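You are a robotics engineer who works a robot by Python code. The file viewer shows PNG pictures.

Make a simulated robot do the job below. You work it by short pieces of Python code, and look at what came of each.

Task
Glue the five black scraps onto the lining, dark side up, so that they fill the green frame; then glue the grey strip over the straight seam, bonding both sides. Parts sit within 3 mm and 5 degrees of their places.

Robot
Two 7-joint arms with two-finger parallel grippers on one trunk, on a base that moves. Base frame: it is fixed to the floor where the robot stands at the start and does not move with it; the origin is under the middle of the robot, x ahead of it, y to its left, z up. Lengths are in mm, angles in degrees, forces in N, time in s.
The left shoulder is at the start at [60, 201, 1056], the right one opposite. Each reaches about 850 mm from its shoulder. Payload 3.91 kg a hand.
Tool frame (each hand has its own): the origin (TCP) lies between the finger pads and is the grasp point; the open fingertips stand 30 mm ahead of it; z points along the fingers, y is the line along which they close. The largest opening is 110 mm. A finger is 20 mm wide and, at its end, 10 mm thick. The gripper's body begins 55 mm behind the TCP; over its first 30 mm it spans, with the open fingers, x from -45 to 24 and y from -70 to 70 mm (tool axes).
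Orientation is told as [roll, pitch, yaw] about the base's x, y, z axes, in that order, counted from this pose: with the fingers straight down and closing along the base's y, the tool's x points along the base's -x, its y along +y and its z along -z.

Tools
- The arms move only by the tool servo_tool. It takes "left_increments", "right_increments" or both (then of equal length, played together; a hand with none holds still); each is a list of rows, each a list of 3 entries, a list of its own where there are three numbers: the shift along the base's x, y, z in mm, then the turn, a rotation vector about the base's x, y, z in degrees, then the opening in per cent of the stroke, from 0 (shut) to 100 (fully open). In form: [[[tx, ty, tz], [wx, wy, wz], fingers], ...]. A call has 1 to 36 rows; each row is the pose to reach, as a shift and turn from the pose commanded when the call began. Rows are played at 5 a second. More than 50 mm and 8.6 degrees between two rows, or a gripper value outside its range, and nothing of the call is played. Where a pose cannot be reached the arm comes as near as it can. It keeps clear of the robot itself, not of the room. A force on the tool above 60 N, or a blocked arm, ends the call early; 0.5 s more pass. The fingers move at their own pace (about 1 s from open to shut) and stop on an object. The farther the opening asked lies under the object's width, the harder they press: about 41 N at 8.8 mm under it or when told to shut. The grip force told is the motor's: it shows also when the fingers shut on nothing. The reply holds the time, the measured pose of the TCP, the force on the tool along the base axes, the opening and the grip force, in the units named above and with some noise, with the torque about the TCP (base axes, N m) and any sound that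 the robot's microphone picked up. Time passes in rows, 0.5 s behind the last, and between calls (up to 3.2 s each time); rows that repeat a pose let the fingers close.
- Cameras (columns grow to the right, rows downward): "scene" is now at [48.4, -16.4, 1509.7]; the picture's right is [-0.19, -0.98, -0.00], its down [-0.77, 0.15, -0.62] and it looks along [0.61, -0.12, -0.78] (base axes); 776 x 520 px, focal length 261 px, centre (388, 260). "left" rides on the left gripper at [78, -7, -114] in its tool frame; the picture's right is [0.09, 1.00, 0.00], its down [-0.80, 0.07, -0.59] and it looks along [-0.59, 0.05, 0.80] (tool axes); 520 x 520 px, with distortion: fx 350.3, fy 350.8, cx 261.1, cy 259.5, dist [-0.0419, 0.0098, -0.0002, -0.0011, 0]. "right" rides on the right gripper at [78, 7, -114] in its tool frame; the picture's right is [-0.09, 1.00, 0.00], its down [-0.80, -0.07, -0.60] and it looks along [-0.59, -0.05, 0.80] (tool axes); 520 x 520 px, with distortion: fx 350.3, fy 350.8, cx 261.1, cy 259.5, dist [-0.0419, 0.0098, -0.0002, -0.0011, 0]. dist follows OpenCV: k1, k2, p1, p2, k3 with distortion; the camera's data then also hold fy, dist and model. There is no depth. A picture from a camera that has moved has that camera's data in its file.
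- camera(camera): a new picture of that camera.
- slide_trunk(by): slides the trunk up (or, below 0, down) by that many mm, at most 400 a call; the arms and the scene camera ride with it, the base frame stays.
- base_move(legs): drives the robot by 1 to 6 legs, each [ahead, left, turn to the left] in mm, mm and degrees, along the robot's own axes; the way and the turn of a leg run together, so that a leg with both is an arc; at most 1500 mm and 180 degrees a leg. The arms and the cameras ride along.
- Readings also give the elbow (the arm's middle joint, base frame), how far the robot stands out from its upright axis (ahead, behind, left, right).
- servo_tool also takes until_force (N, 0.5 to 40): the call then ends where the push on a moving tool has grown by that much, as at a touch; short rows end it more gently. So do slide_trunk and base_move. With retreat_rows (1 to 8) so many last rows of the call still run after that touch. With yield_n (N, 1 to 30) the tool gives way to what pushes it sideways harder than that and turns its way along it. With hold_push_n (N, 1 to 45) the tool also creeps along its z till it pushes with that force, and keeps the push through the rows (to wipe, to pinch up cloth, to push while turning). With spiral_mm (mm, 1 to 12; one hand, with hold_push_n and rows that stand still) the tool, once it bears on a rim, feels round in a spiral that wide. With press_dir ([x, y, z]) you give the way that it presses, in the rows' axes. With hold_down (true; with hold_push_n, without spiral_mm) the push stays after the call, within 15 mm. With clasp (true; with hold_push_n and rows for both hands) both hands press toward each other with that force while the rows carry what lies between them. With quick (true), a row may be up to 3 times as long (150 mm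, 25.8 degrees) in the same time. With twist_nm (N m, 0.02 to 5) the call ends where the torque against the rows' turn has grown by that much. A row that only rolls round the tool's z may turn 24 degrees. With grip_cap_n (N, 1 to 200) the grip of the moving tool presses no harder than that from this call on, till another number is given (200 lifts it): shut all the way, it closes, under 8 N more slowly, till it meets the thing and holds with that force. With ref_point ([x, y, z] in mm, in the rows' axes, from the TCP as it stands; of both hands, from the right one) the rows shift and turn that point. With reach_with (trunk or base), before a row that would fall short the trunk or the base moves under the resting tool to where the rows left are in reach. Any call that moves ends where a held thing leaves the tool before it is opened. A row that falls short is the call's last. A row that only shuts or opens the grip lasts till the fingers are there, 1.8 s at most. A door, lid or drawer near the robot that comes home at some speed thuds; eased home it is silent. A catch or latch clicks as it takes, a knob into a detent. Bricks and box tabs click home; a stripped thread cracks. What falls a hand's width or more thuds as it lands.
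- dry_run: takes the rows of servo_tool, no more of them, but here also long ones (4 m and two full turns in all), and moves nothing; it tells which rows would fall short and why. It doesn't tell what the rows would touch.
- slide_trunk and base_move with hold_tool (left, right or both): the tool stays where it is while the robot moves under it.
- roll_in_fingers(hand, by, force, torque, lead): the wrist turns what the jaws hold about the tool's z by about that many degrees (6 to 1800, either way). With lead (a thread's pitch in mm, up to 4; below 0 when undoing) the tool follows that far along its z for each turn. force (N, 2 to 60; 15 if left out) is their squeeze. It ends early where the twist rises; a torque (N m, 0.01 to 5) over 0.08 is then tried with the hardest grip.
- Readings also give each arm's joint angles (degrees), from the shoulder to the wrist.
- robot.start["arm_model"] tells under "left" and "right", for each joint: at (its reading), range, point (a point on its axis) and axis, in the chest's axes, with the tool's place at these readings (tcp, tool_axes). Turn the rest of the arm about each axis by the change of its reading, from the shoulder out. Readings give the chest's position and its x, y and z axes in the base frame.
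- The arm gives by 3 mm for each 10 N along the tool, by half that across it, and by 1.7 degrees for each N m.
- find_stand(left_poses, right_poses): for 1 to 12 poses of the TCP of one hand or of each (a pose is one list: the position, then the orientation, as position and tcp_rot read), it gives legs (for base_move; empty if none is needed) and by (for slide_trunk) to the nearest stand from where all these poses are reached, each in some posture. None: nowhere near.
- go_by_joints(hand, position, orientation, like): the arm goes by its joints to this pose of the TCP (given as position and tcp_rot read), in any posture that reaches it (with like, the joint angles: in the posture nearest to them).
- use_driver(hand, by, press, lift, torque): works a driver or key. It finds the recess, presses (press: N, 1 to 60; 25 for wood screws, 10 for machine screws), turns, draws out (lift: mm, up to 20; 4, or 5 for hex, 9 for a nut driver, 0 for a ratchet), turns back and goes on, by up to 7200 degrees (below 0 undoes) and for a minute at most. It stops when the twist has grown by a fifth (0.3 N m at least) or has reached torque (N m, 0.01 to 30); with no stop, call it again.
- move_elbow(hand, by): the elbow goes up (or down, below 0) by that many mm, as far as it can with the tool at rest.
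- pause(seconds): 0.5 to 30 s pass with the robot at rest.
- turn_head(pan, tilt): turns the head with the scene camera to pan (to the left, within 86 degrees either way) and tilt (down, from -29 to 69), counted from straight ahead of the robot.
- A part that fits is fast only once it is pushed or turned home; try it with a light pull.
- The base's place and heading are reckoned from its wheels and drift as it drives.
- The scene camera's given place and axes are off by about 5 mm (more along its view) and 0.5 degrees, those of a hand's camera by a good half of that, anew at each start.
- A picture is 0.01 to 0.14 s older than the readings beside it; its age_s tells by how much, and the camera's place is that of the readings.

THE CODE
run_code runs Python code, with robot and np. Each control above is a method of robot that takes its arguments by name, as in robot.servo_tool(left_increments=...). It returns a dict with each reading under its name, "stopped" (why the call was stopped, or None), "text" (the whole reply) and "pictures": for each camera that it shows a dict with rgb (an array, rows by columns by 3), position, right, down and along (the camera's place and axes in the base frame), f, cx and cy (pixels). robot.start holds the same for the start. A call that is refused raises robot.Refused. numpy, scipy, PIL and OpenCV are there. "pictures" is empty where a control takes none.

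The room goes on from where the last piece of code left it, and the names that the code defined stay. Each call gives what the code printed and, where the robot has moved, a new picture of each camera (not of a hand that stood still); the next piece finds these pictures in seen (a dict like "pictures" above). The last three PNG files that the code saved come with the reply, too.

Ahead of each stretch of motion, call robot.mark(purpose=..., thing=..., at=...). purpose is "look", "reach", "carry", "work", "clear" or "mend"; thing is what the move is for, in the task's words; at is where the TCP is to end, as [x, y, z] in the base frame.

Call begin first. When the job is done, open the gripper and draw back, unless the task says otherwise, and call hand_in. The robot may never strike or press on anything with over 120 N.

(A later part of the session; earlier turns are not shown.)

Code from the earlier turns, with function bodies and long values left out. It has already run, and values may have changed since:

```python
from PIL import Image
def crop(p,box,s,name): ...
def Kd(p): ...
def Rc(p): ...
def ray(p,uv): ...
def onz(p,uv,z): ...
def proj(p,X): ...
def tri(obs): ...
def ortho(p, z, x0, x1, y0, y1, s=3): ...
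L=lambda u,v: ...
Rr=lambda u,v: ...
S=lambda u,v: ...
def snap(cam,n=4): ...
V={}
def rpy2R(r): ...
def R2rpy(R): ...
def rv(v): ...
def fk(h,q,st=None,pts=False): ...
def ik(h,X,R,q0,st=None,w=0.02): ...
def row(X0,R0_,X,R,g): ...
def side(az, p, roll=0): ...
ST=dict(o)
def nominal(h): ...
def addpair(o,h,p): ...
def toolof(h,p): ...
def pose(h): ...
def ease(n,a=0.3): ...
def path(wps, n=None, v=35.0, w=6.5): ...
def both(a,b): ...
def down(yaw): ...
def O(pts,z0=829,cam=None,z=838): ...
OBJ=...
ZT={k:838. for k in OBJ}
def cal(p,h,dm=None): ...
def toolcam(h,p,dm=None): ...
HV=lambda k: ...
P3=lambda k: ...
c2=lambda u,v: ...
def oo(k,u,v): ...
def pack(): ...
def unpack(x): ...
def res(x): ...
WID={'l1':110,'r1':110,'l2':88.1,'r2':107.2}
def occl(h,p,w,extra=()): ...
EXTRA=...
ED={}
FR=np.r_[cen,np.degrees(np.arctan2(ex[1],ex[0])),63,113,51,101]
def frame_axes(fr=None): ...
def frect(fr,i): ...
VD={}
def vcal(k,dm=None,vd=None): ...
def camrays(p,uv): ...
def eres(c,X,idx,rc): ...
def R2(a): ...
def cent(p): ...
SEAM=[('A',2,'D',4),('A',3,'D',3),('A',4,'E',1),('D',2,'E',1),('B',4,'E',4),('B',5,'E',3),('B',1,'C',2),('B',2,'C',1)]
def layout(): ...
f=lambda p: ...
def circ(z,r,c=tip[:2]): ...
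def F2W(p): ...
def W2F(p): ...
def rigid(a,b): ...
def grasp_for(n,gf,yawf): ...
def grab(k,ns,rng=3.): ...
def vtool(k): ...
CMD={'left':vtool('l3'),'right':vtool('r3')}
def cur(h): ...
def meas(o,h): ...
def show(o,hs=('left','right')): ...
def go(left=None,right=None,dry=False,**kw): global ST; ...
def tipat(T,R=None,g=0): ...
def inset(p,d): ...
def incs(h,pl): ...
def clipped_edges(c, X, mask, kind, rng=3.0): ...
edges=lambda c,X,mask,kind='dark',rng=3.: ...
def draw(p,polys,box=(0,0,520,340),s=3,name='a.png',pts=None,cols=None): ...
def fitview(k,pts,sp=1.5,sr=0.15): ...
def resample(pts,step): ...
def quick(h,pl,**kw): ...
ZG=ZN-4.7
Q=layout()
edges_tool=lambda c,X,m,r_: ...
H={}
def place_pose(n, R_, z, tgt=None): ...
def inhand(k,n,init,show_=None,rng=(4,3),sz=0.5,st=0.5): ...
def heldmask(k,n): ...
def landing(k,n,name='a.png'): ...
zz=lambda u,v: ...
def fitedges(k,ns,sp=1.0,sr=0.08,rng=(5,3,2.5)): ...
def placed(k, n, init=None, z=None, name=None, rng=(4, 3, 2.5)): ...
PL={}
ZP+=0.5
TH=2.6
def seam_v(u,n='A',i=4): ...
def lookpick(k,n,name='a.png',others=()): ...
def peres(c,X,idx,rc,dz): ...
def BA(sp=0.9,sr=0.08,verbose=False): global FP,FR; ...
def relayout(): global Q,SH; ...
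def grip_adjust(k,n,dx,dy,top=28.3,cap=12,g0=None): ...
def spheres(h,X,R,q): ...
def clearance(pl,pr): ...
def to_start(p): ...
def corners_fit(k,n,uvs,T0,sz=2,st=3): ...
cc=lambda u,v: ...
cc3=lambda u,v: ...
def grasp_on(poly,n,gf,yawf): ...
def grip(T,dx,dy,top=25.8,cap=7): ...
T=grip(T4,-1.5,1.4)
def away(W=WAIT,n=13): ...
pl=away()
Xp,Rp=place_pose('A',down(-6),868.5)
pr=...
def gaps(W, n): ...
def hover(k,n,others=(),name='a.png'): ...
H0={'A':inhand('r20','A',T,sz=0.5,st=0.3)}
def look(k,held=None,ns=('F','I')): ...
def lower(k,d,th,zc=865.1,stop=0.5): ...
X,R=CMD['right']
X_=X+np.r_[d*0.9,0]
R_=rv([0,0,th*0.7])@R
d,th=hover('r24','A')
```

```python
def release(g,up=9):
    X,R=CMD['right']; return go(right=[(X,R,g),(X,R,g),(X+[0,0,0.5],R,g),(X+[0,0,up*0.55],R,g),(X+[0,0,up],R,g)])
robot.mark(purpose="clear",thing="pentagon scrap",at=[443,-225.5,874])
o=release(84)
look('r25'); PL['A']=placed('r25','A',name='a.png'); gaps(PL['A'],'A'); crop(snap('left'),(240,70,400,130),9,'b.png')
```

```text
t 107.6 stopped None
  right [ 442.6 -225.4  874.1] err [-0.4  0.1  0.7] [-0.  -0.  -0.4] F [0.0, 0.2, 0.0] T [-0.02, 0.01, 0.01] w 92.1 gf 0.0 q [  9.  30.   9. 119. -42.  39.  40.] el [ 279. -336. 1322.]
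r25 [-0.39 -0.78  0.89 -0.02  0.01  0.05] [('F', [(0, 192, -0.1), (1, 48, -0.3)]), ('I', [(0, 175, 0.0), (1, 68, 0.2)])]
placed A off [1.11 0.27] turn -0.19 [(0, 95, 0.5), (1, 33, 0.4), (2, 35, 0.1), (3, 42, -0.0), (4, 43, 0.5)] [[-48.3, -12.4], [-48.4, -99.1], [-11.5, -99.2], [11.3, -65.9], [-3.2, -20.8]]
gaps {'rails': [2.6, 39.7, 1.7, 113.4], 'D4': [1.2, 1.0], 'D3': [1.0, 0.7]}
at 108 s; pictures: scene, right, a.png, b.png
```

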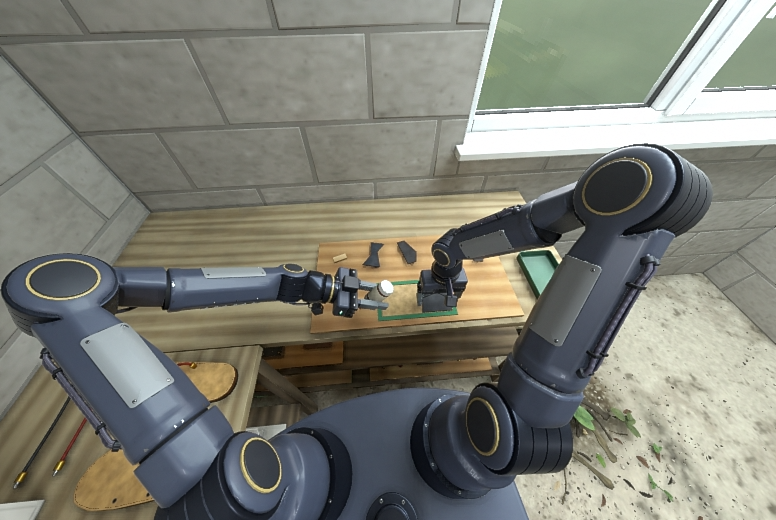

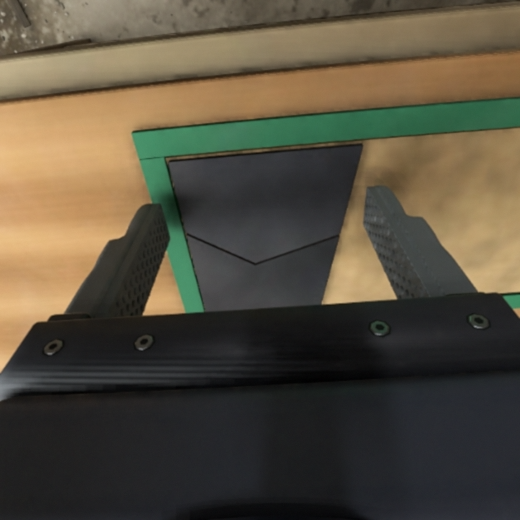

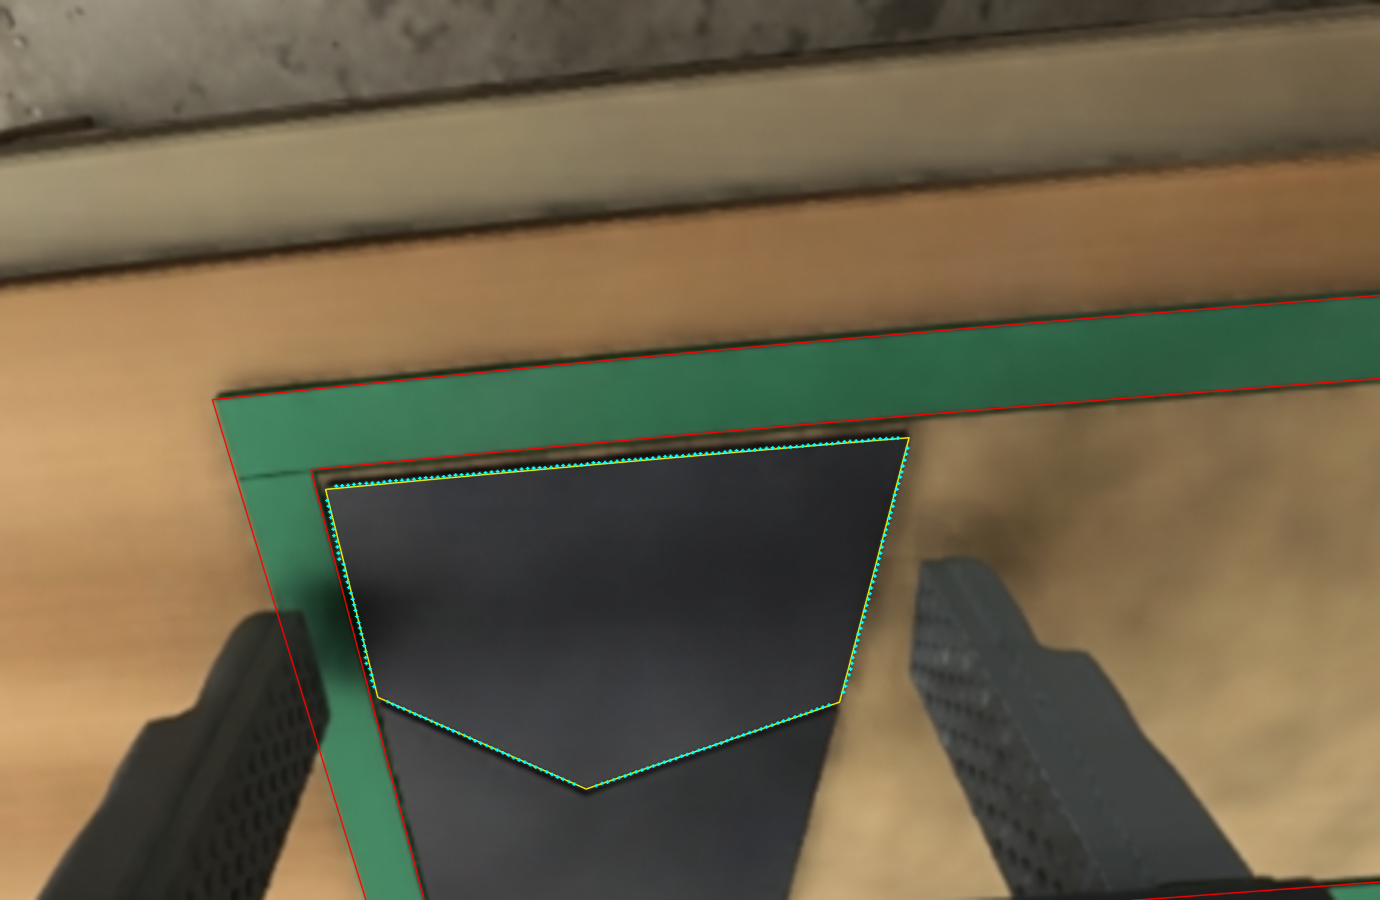

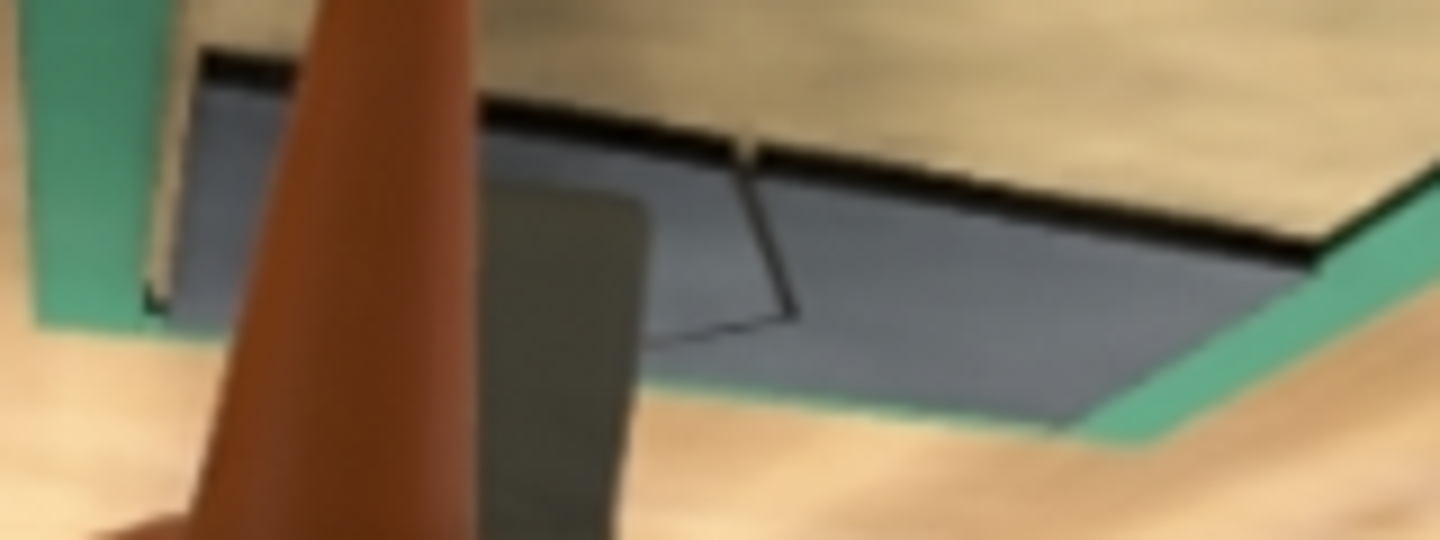

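```python
def press(spots,R=None,first=True,hold=11,zp=858):
    X,Rc_=CMD['right']; R=Rc_ if R is None else R; pr=[]; last=X
    for j,(p,g) in enumerate(spots):
        P_=F2W(p)[0]
        if last[2]<866: pr+=[(np.r_[last[:2],866],R,GRp),(np.r_[last[:2],871],R,GRp)]
        n=3 if j==0 else 2
        pr+=[(np.r_[last[:2]+(P_-last[:2])*(i+1)/n,873],R,g) for i in range(n)]
        pr+=[(np.r_[P_,z],R,g) for z in (870,867,863)]+[(np.r_[P_,zp],R,g)]*hold; last=np.r_[P_,zp]; GRp=g
        o=go(right=pr,grip_cap_n=200); pr=[]
    return o
robot.mark(purpose="work",thing="pentagon scrap, press onto the glue",at=[*F2W([-16,-61])[0],866])
o=press([([-16,-61],14),([-31,-57],45)])
look('r26'); PL['A']=placed('r26','A',PL['A'])
X,R=CMD['right']; Pd=F2W([23,-62.5])[0]
robot.mark(purpose="work",thing="notched scrap, try the bond",at=[*Pd,866])
pr=[(np.r_[X[:2],866],R,45)]+path([(np.r_[X[:2],867],R,45),(np.r_[X[:2]+[8,0],874],R,45),(np.r_[Pd-[5,0],874],R,40),(np.r_[Pd,868],R,40)],n=6)
pr=[(a,b,45 if i<2 else 40) for i,(a,b,c_) in enumerate(pr)]+[(np.r_[Pd,866],R,40),(np.r_[Pd,864.6],R,40)]
o=go(right=pr); look('r27'); D0=placed('r27','D',PL['D'])
X,R=CMD['right']
o=go(right=[(X+[-.1*s_,-s_,0],R,40) for s_ in (1,2,3,3)]); look('r28'); D1=placed('r28','D',PL['D'],name='a.png'); print(vtool('r27')[0],vtool('r28')[0])
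```

```text
t 111.1 stopped None
  right [ 451.3 -230.8  866.1] err [ 1.4 -1.   8.1] [-0.1 -0.  -0.4] F [-4.2, -2.1, 21.9] T [-0.03, 0.14, 0.02] w 15.2 gf 0.0 q [ 10.  32.   9. 118. -42.  38.  40.] el [ 288. -334. 1317.]
  * left_mean force [-0.01, -0.2, -0.91]
  * right_mean force [-3.25, -2.11, 21.57]
t 114.8 stopped None
  right [ 435.8 -224.1  866.5] err [0.3 0.2 8.5] [-0.1  0.  -0.4] F [-2.9, -1.9, 22.7] T [0.03, 0.09, -0.03] w 49.2 gf 0.0 q [  8.  30.   8. 121. -43.  37.  42.] el [ 285. -331. 1321.]
  * left_mean force [-0.13, 0.02, -0.92]
  * right_mean force [-2.66, -2.19, 22.42]
r26 [ 0.49 -0.53  0.8  -0.02 -0.01  0.02] [('F', [(0, 193, -0.0), (1, 39, -0.1)]), ('I', [(0, 177, 0.0), (1, 15, 0.1)])]
placed A off [1.12 0.07] turn -0.55 [(0, 95, 0.6), (1, 10, 0.4), (2, 20, 0.0), (3, 33, 0.1), (4, 13, 0.3)] [[-48.1, -12.4], [-48.7, -99.1], [-11.8, -99.5], [11.3, -66.3], [-3.0, -21.1]]
t 116.8 stopped None
  right [ 488.3 -235.3  866.8] err [-0.2  0.2  2.2] [-0.1  0.1 -0. ] F [-1.0, -0.4, 2.8] T [0.07, 0.01, -0.01] w 44.0 gf 0.0 q [ 11.  35.  11. 110. -41.  42.  36.] el [ 304. -340. 1302.]
r27 [ 0.83 -0.74  0.22  0.01 -0.    0.01] [('F', [(1, 118, -0.1), (2, 102, -0.0)]), ('I', [(0, 139, 0.0), (1, 83, 0.1), (2, 106, -0.2)])]
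placed D off [ 0.58 -0.26] turn -0.15 [(0, 23, 0.0), (1, 46, -0.0), (2, 19, -0.0), (3, 51, -0.1), (4, 44, 0.1)] [[-10.2, -99.4], [50.1, -100.2], [50.5, -31.1], [-2.1, -21.1], [12.5, -66.2]]
t 117.7 stopped None
  right [ 488.4 -238.   865.9] err [0.1 0.5 1.3] [0.  0.1 0.1] F [0.8, 0.4, 2.1] T [0.0, -0.01, 0.01] w 44.0 gf 0.0 q [ 12.  35.  11. 110. -41.  42.  36.] el [ 304. -341. 1304.]
r28 [ 0.66 -0.33 -0.05  0.04 -0.   -0.04] [('F', [(1, 118, -0.1), (2, 103, -0.0)]), ('I', [(0, 146, 0.0), (1, 81, 0.1), (2, 105, -0.2)])]
placed D off [ 0.56 -0.23] turn -0.05 [(0, 23, -0.1), (1, 46, 0.0), (2, 21, -0.1), (3, 52, -0.1), (4, 44, 0.0)] [[-10.2, -99.5], [50.1, -100.1], [50.5, -31.0], [-2.2, -21.1], [12.5, -66.2]]
[ 488.52 -236.03  866.57] [ 488.02 -237.7   866.22]
at 118 s; pictures: scene, right, a.png
```

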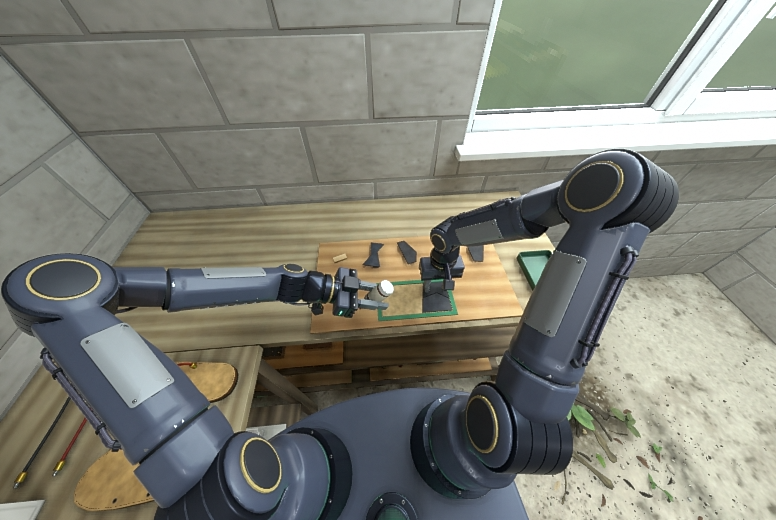

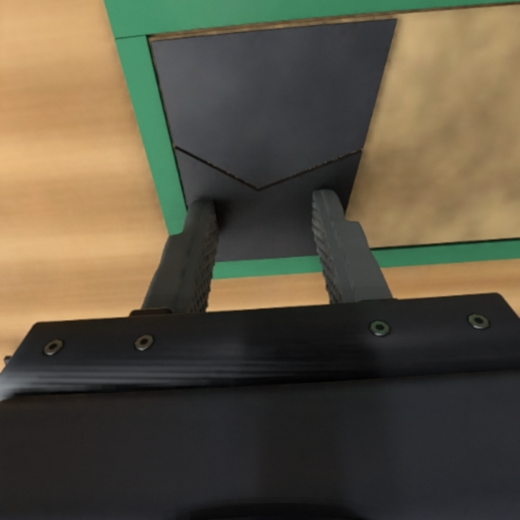

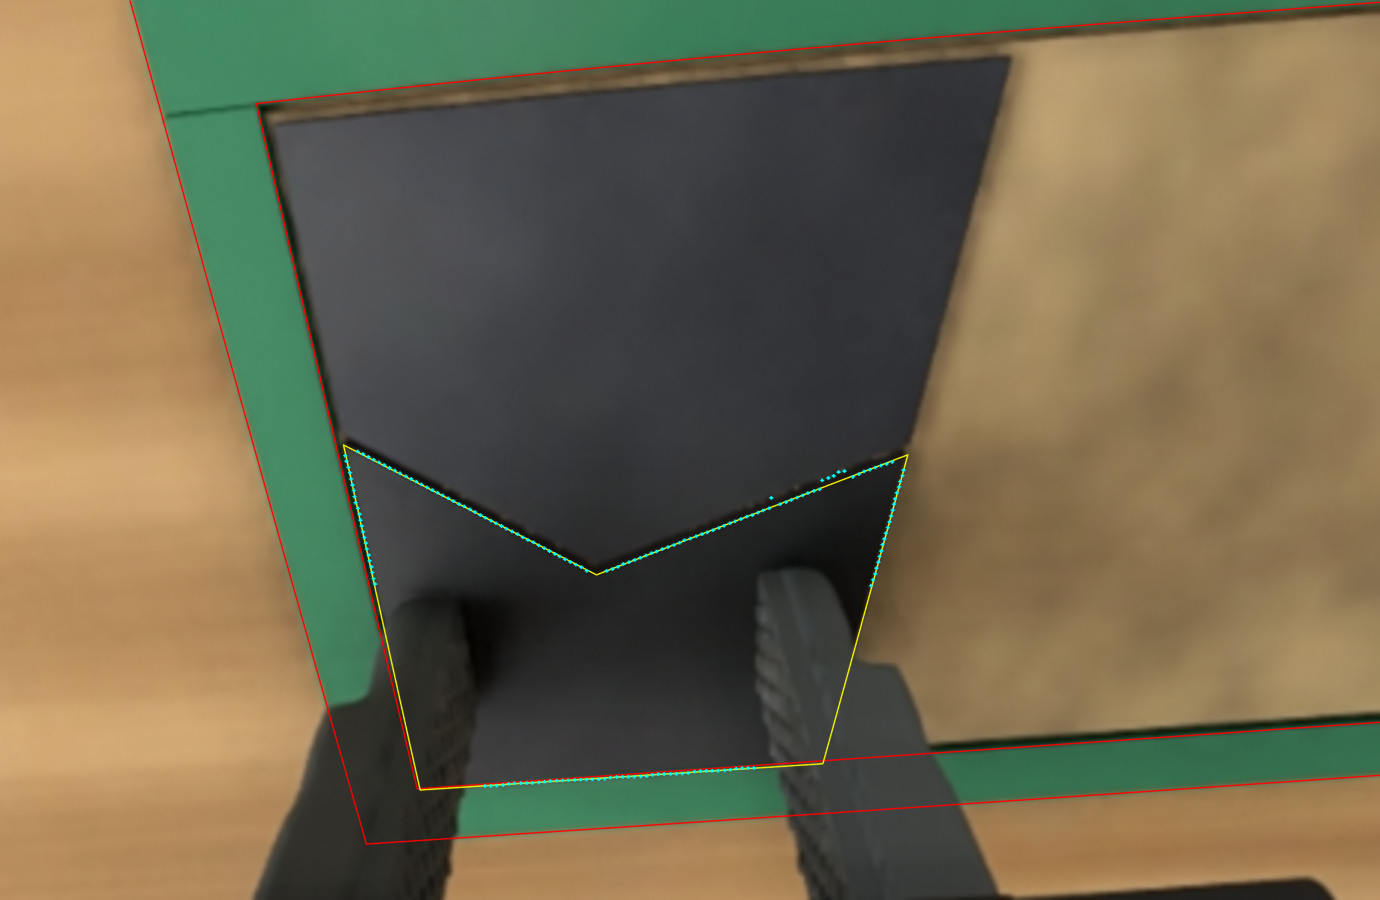

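```python
X,R=CMD['right']
o=go(right=[(X+[-.1*s_,-s_,-1.6],R,40) for s_ in (0.3,1.5,2.7,3.6,3.6)]); look('r29'); D1=placed('r29','D',PL['D']); PL['A']=placed('r29','A',PL['A']); print(vtool('r28')[0],vtool('r29')[0])
```

```text
t 118.9 stopped None
  right [ 489.1 -239.8  866.1] err [1.2 2.3 3.1] [0.  0.1 0.1] F [-0.8, 4.3, 6.5] T [0.06, -0.02, 0.01] w 43.8 gf 0.0 q [ 12.  35.  11. 110. -41.  42.  35.] el [ 305. -341. 1301.]
r29 [-0.46 -0.42  0.67  0.02  0.01  0.01] [('F', [(1, 114, -0.1), (2, 102, -0.0)]), ('I', [(0, 135, 0.0), (1, 81, 0.1), (2, 105, -0.1)])]
placed D off [ 0.51 -0.37] turn -0.18 [(0, 23, -0.1), (1, 46, 0.0), (2, 27, -0.1), (3, 52, -0.1), (4, 44, -0.0)] [[-10.3, -99.5], [50.0, -100.3], [50.5, -31.2], [-2.2, -21.2], [12.4, -66.3]]
placed A off [ 0.88 -0.05] turn -0.28 [(0, 121, -0.6), (1, 50, 0.2), (2, 45, -0.1), (3, 53, -0.2), (4, 65, 0.2)] [[-48.5, -12.7], [-48.7, -99.3], [-11.8, -99.6], [11.1, -66.3], [-3.4, -21.1]]
[ 488.02 -237.7   866.22] [ 488.07 -240.19  866.13]
at 119 s; pictures: scene
```

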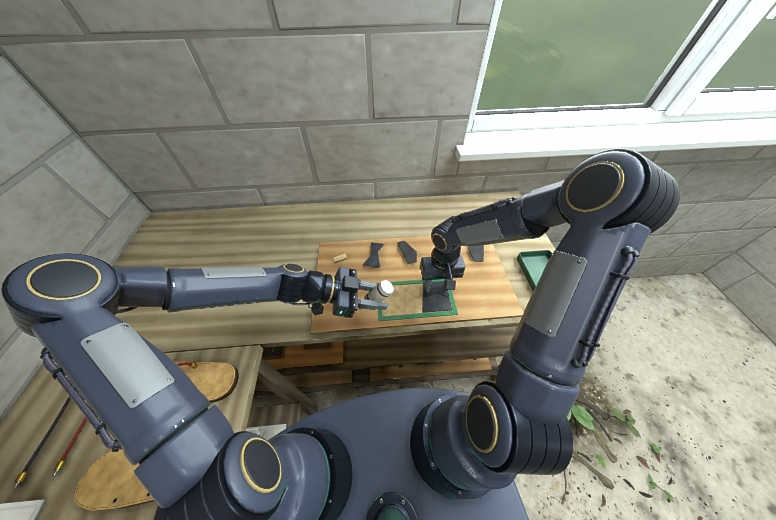

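```python
PL['D']=D1
g,yaw=grasp_for('E',[0,0.4],90); print(g,yaw); ZGR=867.6
X,R=CMD['right']
pr=[(np.r_[X[:2]+[0,2],866],R,40)]+path([(np.r_[X[:2]+[0,2],867],R,40),(np.r_[X[:2]+[6,-8],890],rv([0,0,6])@R,45),([585,-385,908],down(58),100),(np.r_[g,890],down(yaw),100),(np.r_[g,ZGR],down(yaw),100)],n=18)
pr=[(a,b,40 if i<3 else 100) for i,(a,b,c_) in enumerate(pr)]
go(right=pr,dry=True)
robot.mark(purpose="reach",thing="long scrap with the straight edge",at=[g[0],g[1],ZGR])
o=go(right=pr)
lookpick('r30','E')
```

```text
[ 607.76 -420.61] 75.88943427378956
dry: every row is in reach
t 123.2 stopped None
  right [ 608.7 -421.9  866.9] err [ 0.9 -1.3 -0.7] [ 0.   0.4 -0.2] F [-0.5, -0.1, -0.9] T [0.03, 0.0, -0.01] w 109.7 gf 0.1 q [ 36.  50.  28.  68. -45.  66. -75.] el [ 325. -427. 1206.]
r30 [ 0.47 -0.9   0.57  0.02  0.   -0.03] [('E', [(0, 8, 0.1), (1, 113, -0.4), (2, 39, 0.0), (3, 45, 0.1), (4, 54, -0.6)])]
in tool [[-20.9, 51.1, 25.5], [9.8, 49.6, 25.6], [27.0, -48.0, 24.9], [-13.9, -47.8, 24.9], [-32.8, -3.8, 25.2]]
at 123 s; pictures: scene, right, a.png
```

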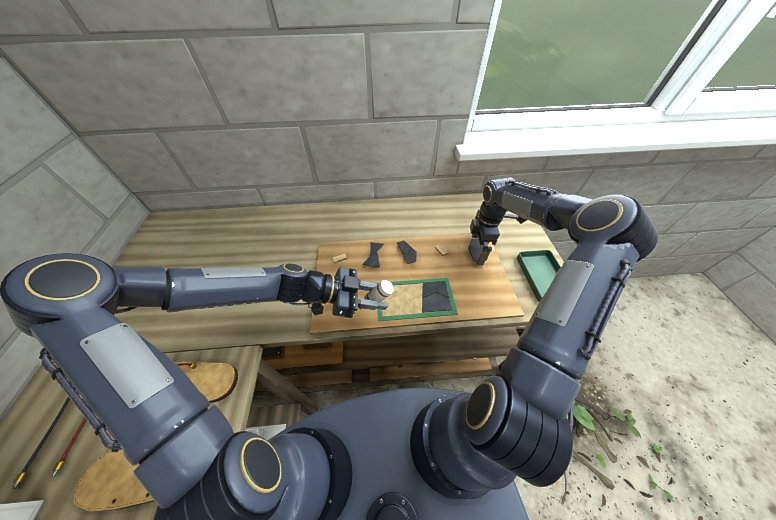

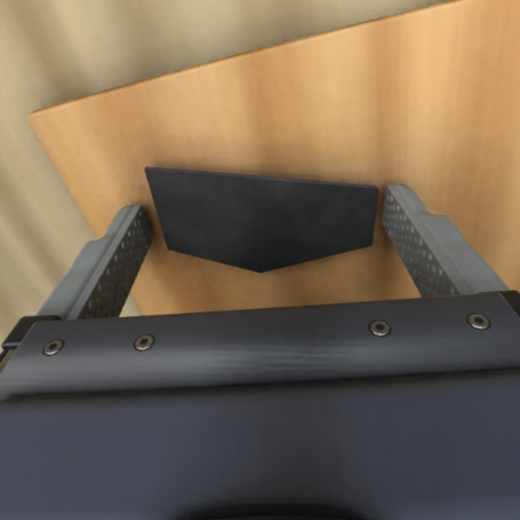

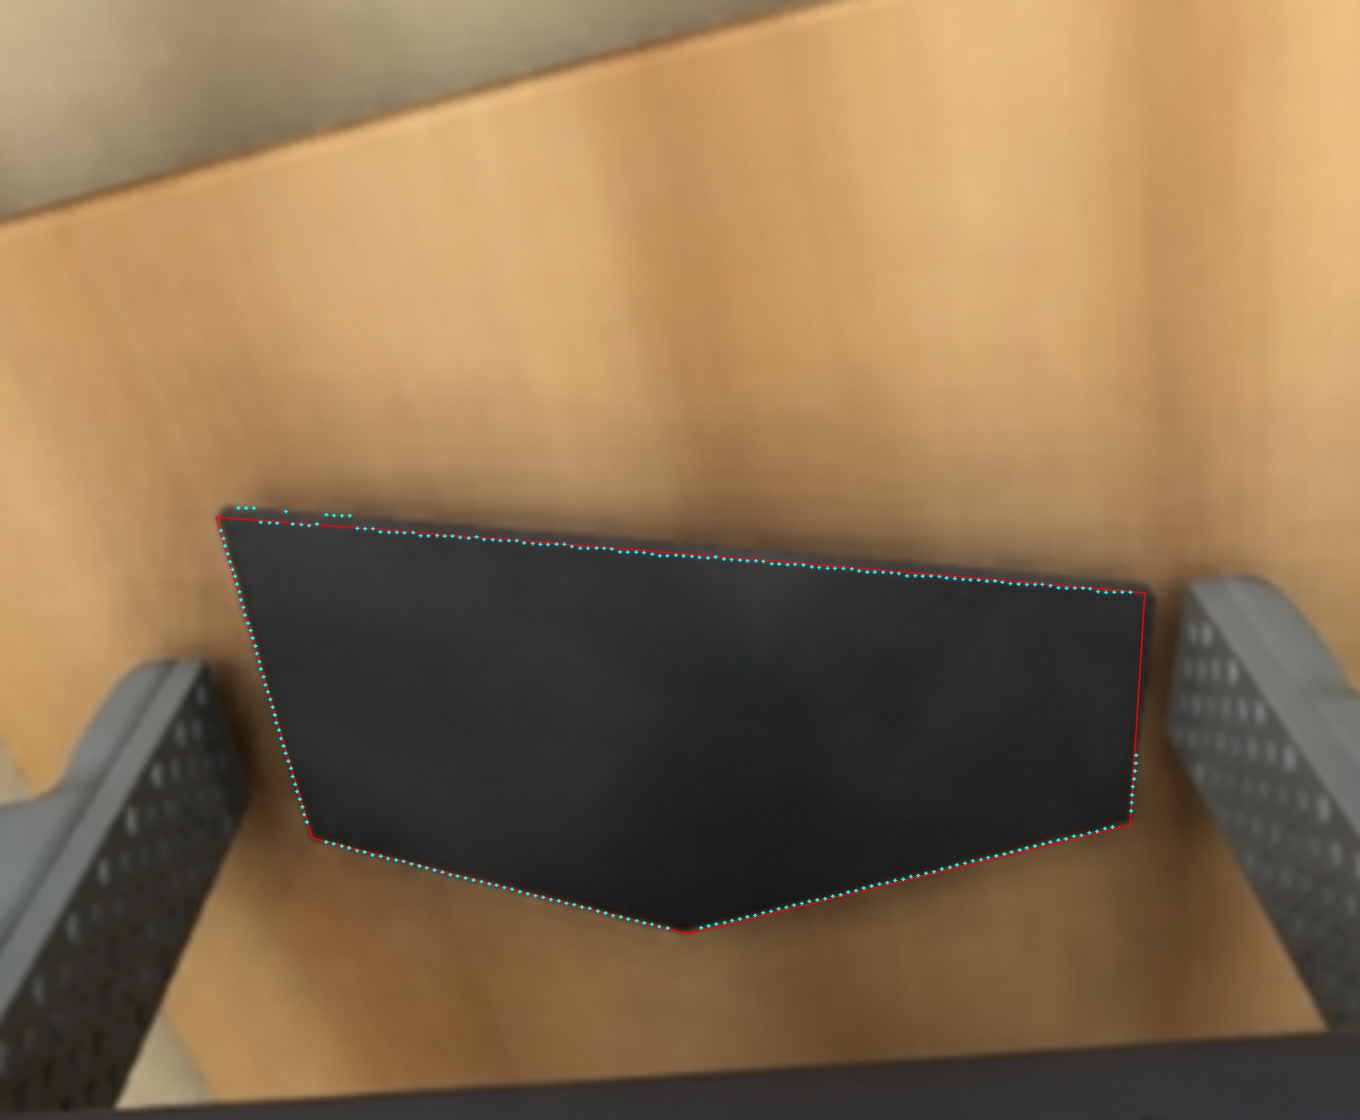

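```python
for k in ('r22','r23','r24','r25','r26','r27','r28','r29','r18','r7'):
    for n in 'FIB': ED.pop((k,n),None)
WID['r30']=116; grab('r30',['E'],3.5)
EXTRA['r21']=heldmask('r21','A'); fitedges('r21',['B'],rng=(6,3,2.5))
ED['r1','F']=[e for e in ED['r1','F'] if e[0]!=1]
BA(); grab('r30',['E'],2.5); BA(verbose='EB'); relayout()
X,R=vtool('r30'); T=(P3('E')-X)@R; print(T, VD['r30'])
for n in 'EBC': print(n,Q[n].round(1).tolist())
gaps(Q['E'],'E')
```

```text
r21 [ 0.28 -2.12 -0.67 -0.04  0.03  0.07] [('B', [(0, 55, 0.3), (1, 65, -0.1), (2, 28, -0.1), (3, 43, -0.0), (4, 43, -0.5), (5, 42, 0.3)])]

DM {'left': array([ 1.57,  0.25, -3.56,  0.15,  0.05, -0.12]), 'right': array([ 1.39, -1.73,  0.32, -0.11, -0.32, -0.19])} z 841.5407801482654 834.2035429964524 841.0316064476783 FR [ 472.36 -170.57   -6.1    62.67  112.51   51.08  100.98] cost 106.36355711722294
l1 B [0.1, -0.0, -0.0, 0.1, 0.5, 0.0]; r1 B [-0.0, -0.1]; r1 E [-0.2, 0.2, 0.1, -0.2, 0.3]; l2 B [0.2, 0.1, 0.0, -0.0, 0.1, -0.1]; l2 E [0.0, -0.0, 0.0, 0.0]; r2 E [0.2, 0.0, 0.1]; l3 B [0.0, 0.0, -0.0, -0.0, -0.0]; l3 E [-0.2, -0.0, -0.1, 0.1, 0.2]; l5 E [0.1, 0.0, 0.1, 0.0, -0.1]; r15 B [-0.2, -0.0, 0.0, -0.1]; r30 E [0.1, -0.2, 0.0, 0.0, -0.2]; r21 B [0.1, -0.0, -0.0, 0.0, -0.1, 0.2]; 
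DM {'left': array([ 1.57,  0.25, -3.56,  0.15,  0.05, -0.12]), 'right': array([ 1.39, -1.74,  0.31, -0.11, -0.33, -0.19])} z 841.5416026272916 834.2033843499404 841.000588821621 FR [ 472.36 -170.57   -6.1    62.67  112.51   51.08  100.98] cost 106.29092675077368
[ -24.16  -57.44  -13.83   25.21  -63.37   71.14    2.39    1.37   14.2     2.67   42.62 -159.65   -1.62   80.18   -8.57    1.71    1.1 ] 
 [-0.25  0.04  0.04 -0.04  0.16 -0.08 -0.1  -0.12  0.05  0.09  0.08 -0.08  0.27  0.13 -0.02  0.16  0.77 -0.9  -0.22 -0.02 -0.13  0.2   0.05 -0.13  0.02 -0.17
  0.07 -0.07  0.08 -0.01 -0.03 -0.17  0.13  0.16  0.11  0.07 -0.02 -0.09]
[[-20.5   50.8   25.29]
 [  9.64  50.68  25.32]
 [ 27.02 -47.77  24.71]
 [-13.72 -47.83  24.66]
 [-32.46  -4.04  24.92]] [ 0.56 -0.41  0.28  0.01 -0.01 -0.01]
E [[-49.2, 18.7], [-49.2, -11.4], [49.2, -29.1], [49.4, 11.7], [5.6, 30.5]]
B [[49.0, 13.4], [49.2, 71.4], [-12.0, 51.7], [-49.3, 68.3], [-49.1, 20.0], [6.2, 31.8]]
C [[-48.5, 99.5], [-50.2, 69.9], [-12.1, 53.1], [49.5, 73.0], [49.3, 99.8]]
gaps {'rails': [1.8, 1.7, 71.9, 70.4], 'A4': [1.4, 1.1], 'D2': [1.9, 1.3]}
at 123 s; pictures: none, as the robot has not moved
```

```python
robot.mark(purpose="reach",thing="long scrap with the straight edge",at=[607,-420,868])
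T=grip(T,-2,1.45,top=26.0)
V['r31']=snap('right'); WID['r31']=ST['right_grip_width']; H['E']=inhand('r31','E',T,show_='a.png',sz=0.7,st=0.4,rng=(6,4,3)); print(H['E']); H0['E']=H['E'].copy()
loopE=[[39,-17.5],[39.5,5],[4,20.5],[-39.5,11],[-39.5,-3],[32,-16]]
pl=to_start(loopE[0]); lp=[tipat(np.r_[F2W(p)[0],ZG]) for p in resample(loopE,6.3)]
X,R=CMD['right']; pr=path([cur('right'),(X+[-1,1,22],R,0),([545,-405,905],down(82),0)],n=len(pl))
print(len(pl),len(lp)); clearance(pl+lp[::3],pr)
```

```text
t 125.6 stopped None
  right [ 608.1 -419.8  868.6] err [ 1.3 -1.5 -0. ] [ 0.2  0.3 -0.2] F [0.7, -1.3, 0.4] T [-0.03, 0.02, -0.01] w 98.6 gf 8.0 q [ 36.  50.  28.  69. -45.  65. -74.] el [ 324. -427. 1208.]
  * left_mean force [0.07, -0.09, -0.93]
  * right_mean force [0.08, 0.28, -0.01]
inhand E [ 0.61 -0.18  0.2   0.05  0.02  0.06] [(1, 114, -0.1), (2, 16, -0.0), (3, 45, 0.1), (4, 54, -0.0)]
[[-17.94  49.15  26.56]
 [ 12.2   49.06  26.58]
 [ 29.68 -49.37  25.88]
 [-11.06 -49.47  25.84]
 [-29.85  -5.7   26.15]]
11 31
clearance [269, 266, 240, 212, 184, 158, 133, 109, 90, 85, 85, 91, 107, 116, 126, 128, 132, 124, 112, 102, 94, 87]
at 126 s; pictures: scene, right, a.png
```

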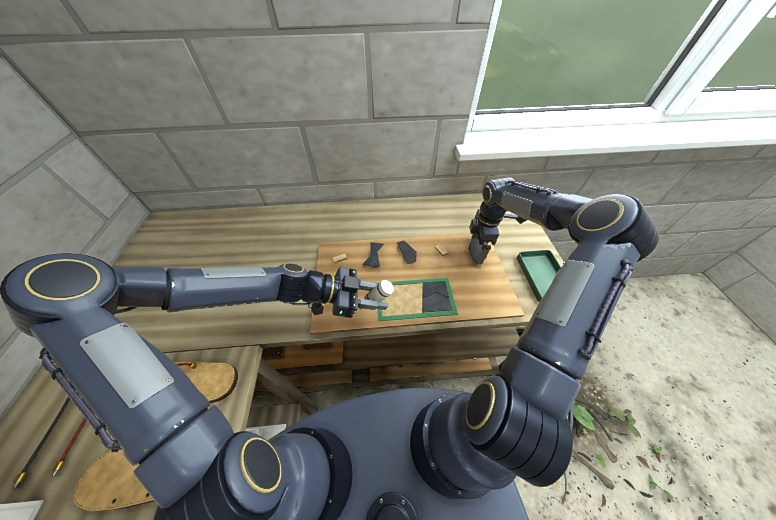

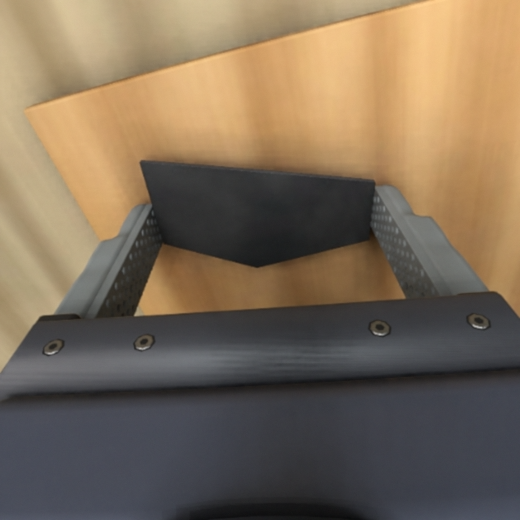

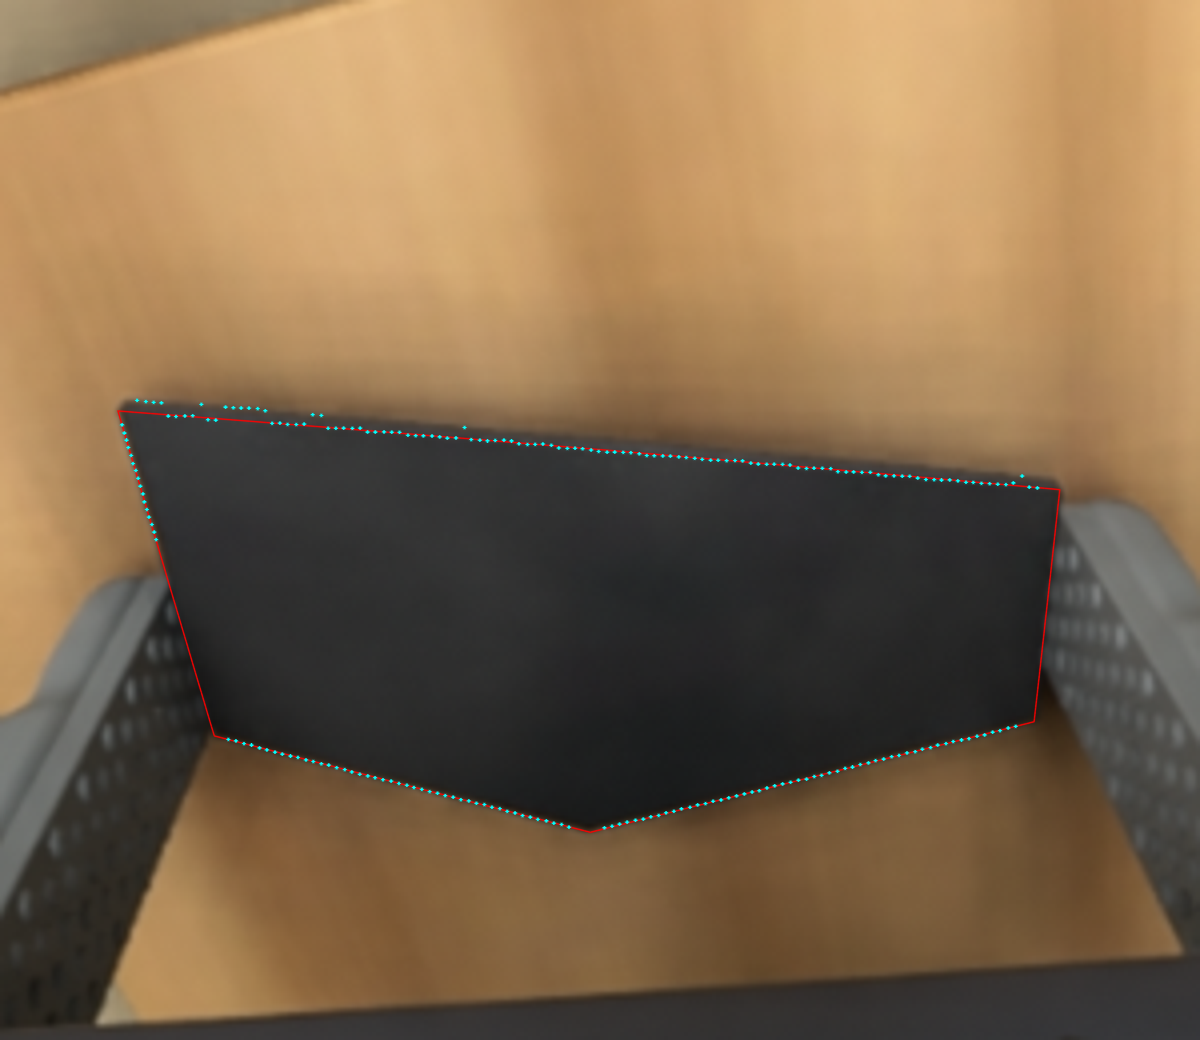

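```python
robot.mark(purpose="carry",thing="glue bottle to the long scrap's place; scrap toward the frame",at=list(pl[-1][0]))
o=go(pl,pr,grip_cap_n=8); assert not o['stopped'] and 97<o['right_grip_width']<100
robot.mark(purpose="work",thing="glue on the lining",at=list(lp[-1][0]))
o=go(left=lp); assert not o['stopped']
crop(snap('left'),(0,0,450,140),3,'b.png')
Xp,Rp=place_pose('E',down(84),868); print(Xp,R2rpy(Rp))
pl=away([455,25,880],12)
pr=[cur('right')]*2+path([cur('right'),(Xp+[8,-45,26],Rp,0),(Xp+[0,-1.5,9],Rp,0),(Xp,Rp,0)],n=14)+[(Xp,Rp,0)]
clearance(pl,pr)
robot.mark(purpose="carry",thing="long scrap to its place (glue bottle drawn aside)",at=list(Xp))
o=go(pl,pr)
def laid(n):
    OBJ['p'+n]=F2W(PL[n]); ZT['p'+n]=ZP
def look(k,held=None,ns=('F','I')):
    h=HV(k); V[k]=snap(h); WID[k]=ST[h+'_grip_width']
    for n in PL: laid(n)
    if held:
        H[held]=inhand(k,held,H0[held],sz=0.3,st=0.3); EXTRA[k]=heldmask(k,held)
    fitedges(k,ns,rng=(4,3,2.5))
def hover(k,n,ref=(),name='a.png'):
    look(k,n,('F','I',*ref))
    X,R=vtool(k); W=X+H[n]@R.T; tg=F2W(Q[n]); th,t=rigid(W[:,:2],tg); d=R2(th)@X[:2]+t-X[:2]
    print('tool',X,'cmd',CMD['right'][0],'scrap z',W[:,2].round(1),'shift',d,'turn',round(th,2)); gaps(W2F(W),n)
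    draw(vcal(k),[P3('F'),P3('I'),W]+[P3(r) for r in ref],box=(60,0,480,320),s=3,name=name,cols=[(255,0,0),(255,0,0),(255,255,0)]+[(0,255,0)]*len(ref),pts=[e[1] for r in ref for e in ED[k,r]])
    return d,th
d,th=hover('r32','E',('pA','pD'))
```

```text
t 129.0 stopped None
  left [ 504.4 -234.9  892.1] err [-0.7 -0.  -0.3] [-0.   0.4 -0. ] F [1.1, 0.4, -0.5] T [-0.02, 0.01, -0.03] w 37.2 gf 10.3 q [  -3.   76.   35.   84.   31.   22. -111.] el [ 441.  207. 1142.]
  right [ 546.6 -406.   905.5] err [ 1.6 -1.   0.5] [ 0.2  0.2 -0.4] F [0.6, 0.4, -0.1] T [-0.03, -0.01, 0.02] w 98.6 gf 8.5 q [ 42.  38.  31.  86. -44.  62. -76.] el [ 270. -434. 1259.]
t 135.5 stopped None
  left [ 496.9 -233.2  892.2] err [-1.4 -0.5 -0.2] [-0.1  0.4 -0.1] F [-1.0, 0.0, 0.0] T [-0.01, -0.01, 0.01] w 37.2 gf 10.0 q [  -2.   75.   36.   86.   32.   21. -113.] el [ 439.  208. 1143.]
[ 472.32 -169.87  868.  ] [ 0.    0.   83.81]
clearance [85, 85, 90, 103, 117, 124, 126, 128, 130, 128, 118, 100, 76, 63, 60, 60, 60]
t 139.9 stopped None
  left [450.5 -18.7 936.7] err [-0.4 -0.9 -0.5] [-0.1  0.4 -0. ] F [0.0, 0.3, -2.1] T [-0.01, 0.03, -0.01] w 37.2 gf 11.1 q [  28.   51.   38.  113.   30.   33. -121.] el [ 346.  382. 1210.]
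  right [ 472.2 -170.3  867.6] err [-0.1 -0.5 -0.4] [ 0.3  0.2 -0.2] F [1.2, 0.1, -0.2] T [-0.02, 0.0, 0.01] w 98.6 gf 8.4 q [ 16.  40.  28. 113. -54.  48. -33.] el [ 322. -354. 1282.]
inhand E [ 0.01 -0.06  0.03  0.01  0.02  0.03] [(1, 114, -0.1), (2, 16, -0.0), (3, 44, 0.0), (4, 54, -0.0)]
r32 [ 0.81 -1.29  1.3  -0.02 -0.03  0.06] [('F', [(0, 89, 0.3), (2, 110, -0.1)]), ('I', [(0, 104, -0.3), (2, 99, 0.1)]), ('pA', [(0, 86, -0.1), (2, 26, -0.7), (3, 58, -0.3)]), ('pD', [(1, 79, 0.2), (3, 57, -0.8), (4, 27, -0.6)])]
tool [ 472.69 -172.13  867.31] cmd [ 472.32 -169.87  868.  ] scrap z [841.  840.8 841.1 841.3 841.2] shift [-0.34  2.17] turn 0.25
gaps {'rails': [2.4, 1.1, 69.6, 72.6], 'A4': [-0.5, -0.7], 'D2': [-0.4, -0.7]}
at 140 s; pictures: scene, right, left, b.png, a.png
```

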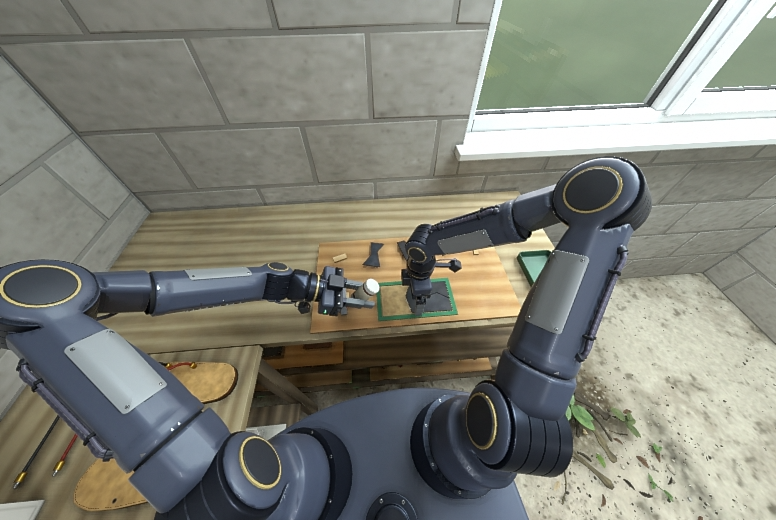

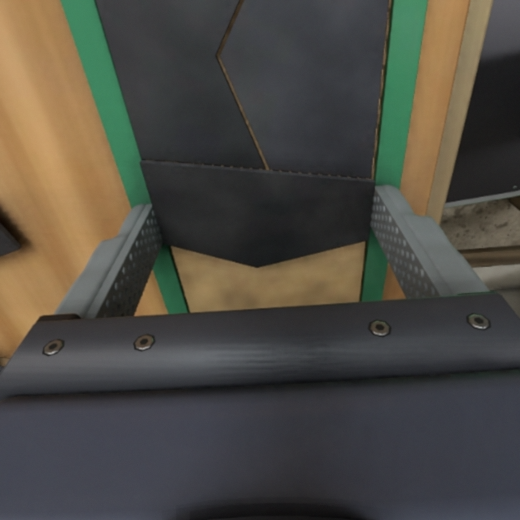

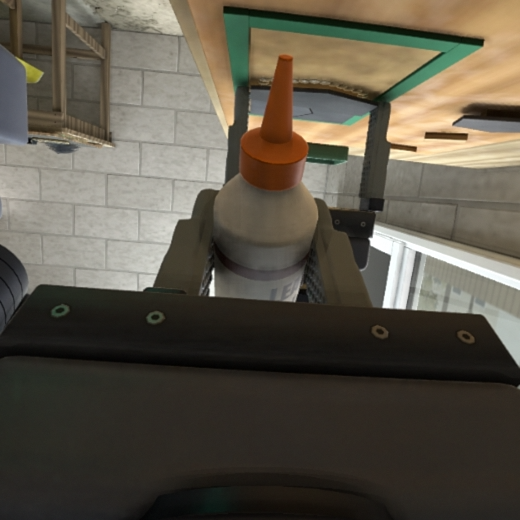

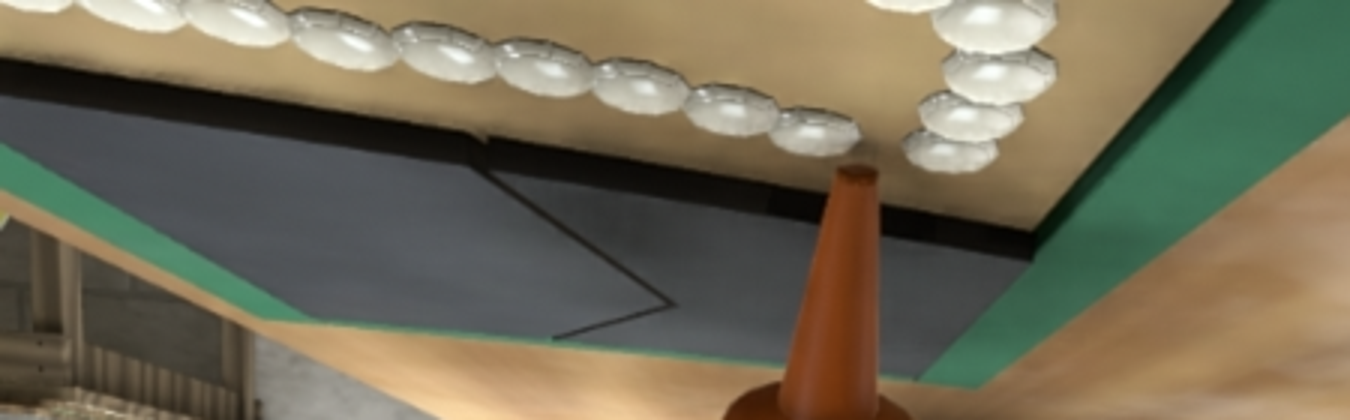

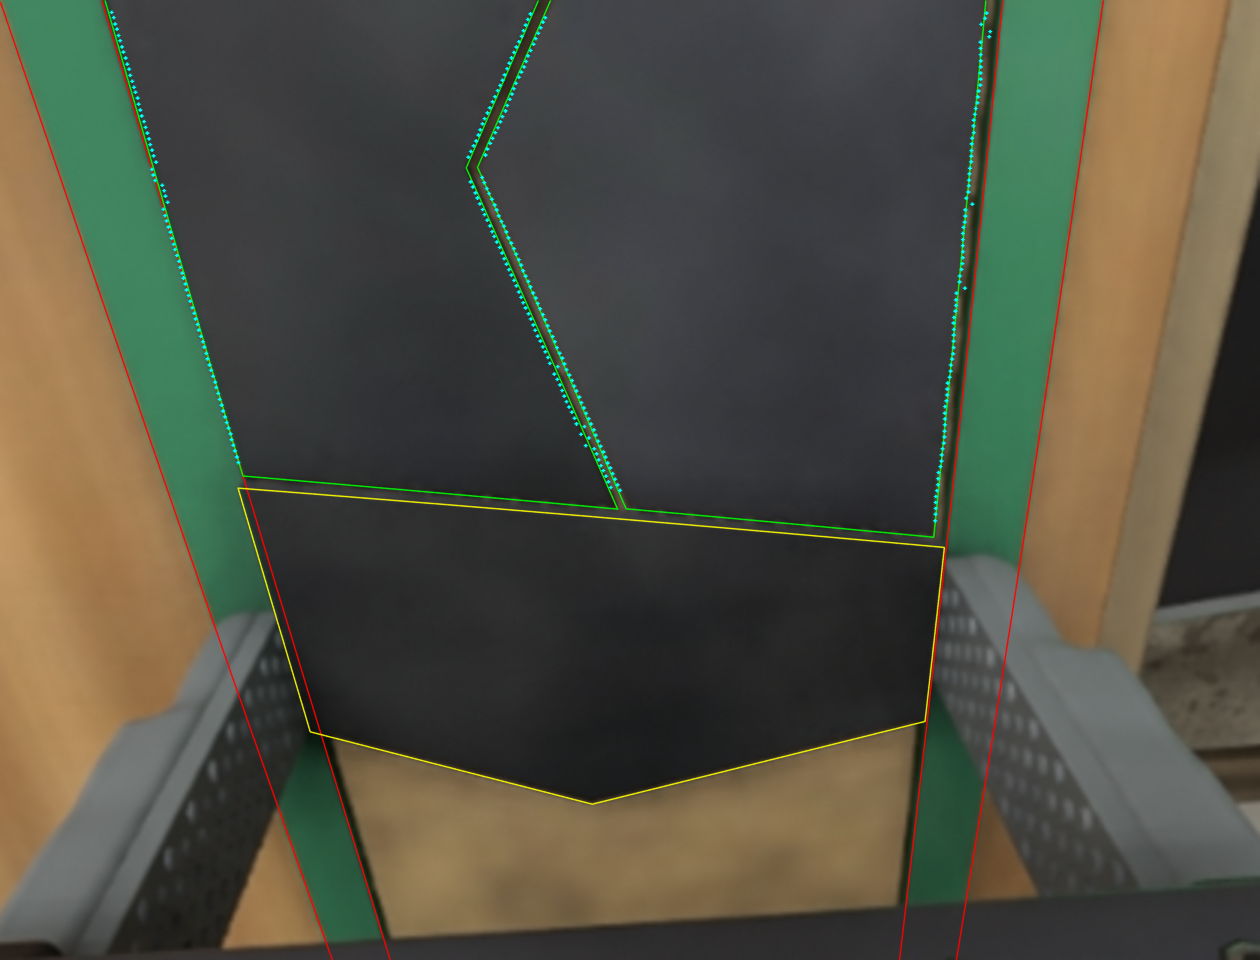

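```python
X,R=vtool('r32'); W=X+H['E']@R.T
draw(vcal('r32'),[W,W-[0,0,TH],P3('pA'),P3('pD')],box=(220,150,320,190),s=14,name='a.png',cols=[(255,255,0),(0,255,255),(0,255,0),(0,255,0)])
im=V['r32']['rgb'][150:190,220:320].astype(float); Image.fromarray(np.clip(im*2.5,0,255).astype(np.uint8)).resize((1400,560),Image.BICUBIC).save('b.png')
k='l32'; V[k]=snap('left'); WID[k]=37; EXTRA[k]=EXTRA['l5']+[[(225,82),(392,82),(392,260),(225,260)]]; VD[k]=np.array([0,0.5,-0.8,0,0,0]); fitedges(k,['F','I'])
draw(vcal(k),[P3('F'),P3('I'),W,W-[0,0,TH]],box=(220,50,400,130),s=8,name='c.png',cols=[(255,0,0),(255,0,0),(255,255,0),(0,255,255)])
```

```text
l32 [ 0.72  1.67 -2.32  0.04 -0.    0.03] [('F', [(0, 32, 0.1), (2, 47, 0.1), (3, 127, -0.0)]), ('I', [(0, 25, -0.2), (2, 28, -0.2), (3, 97, -0.1)])]
at 140 s; pictures: a.png, b.png, c.png
```

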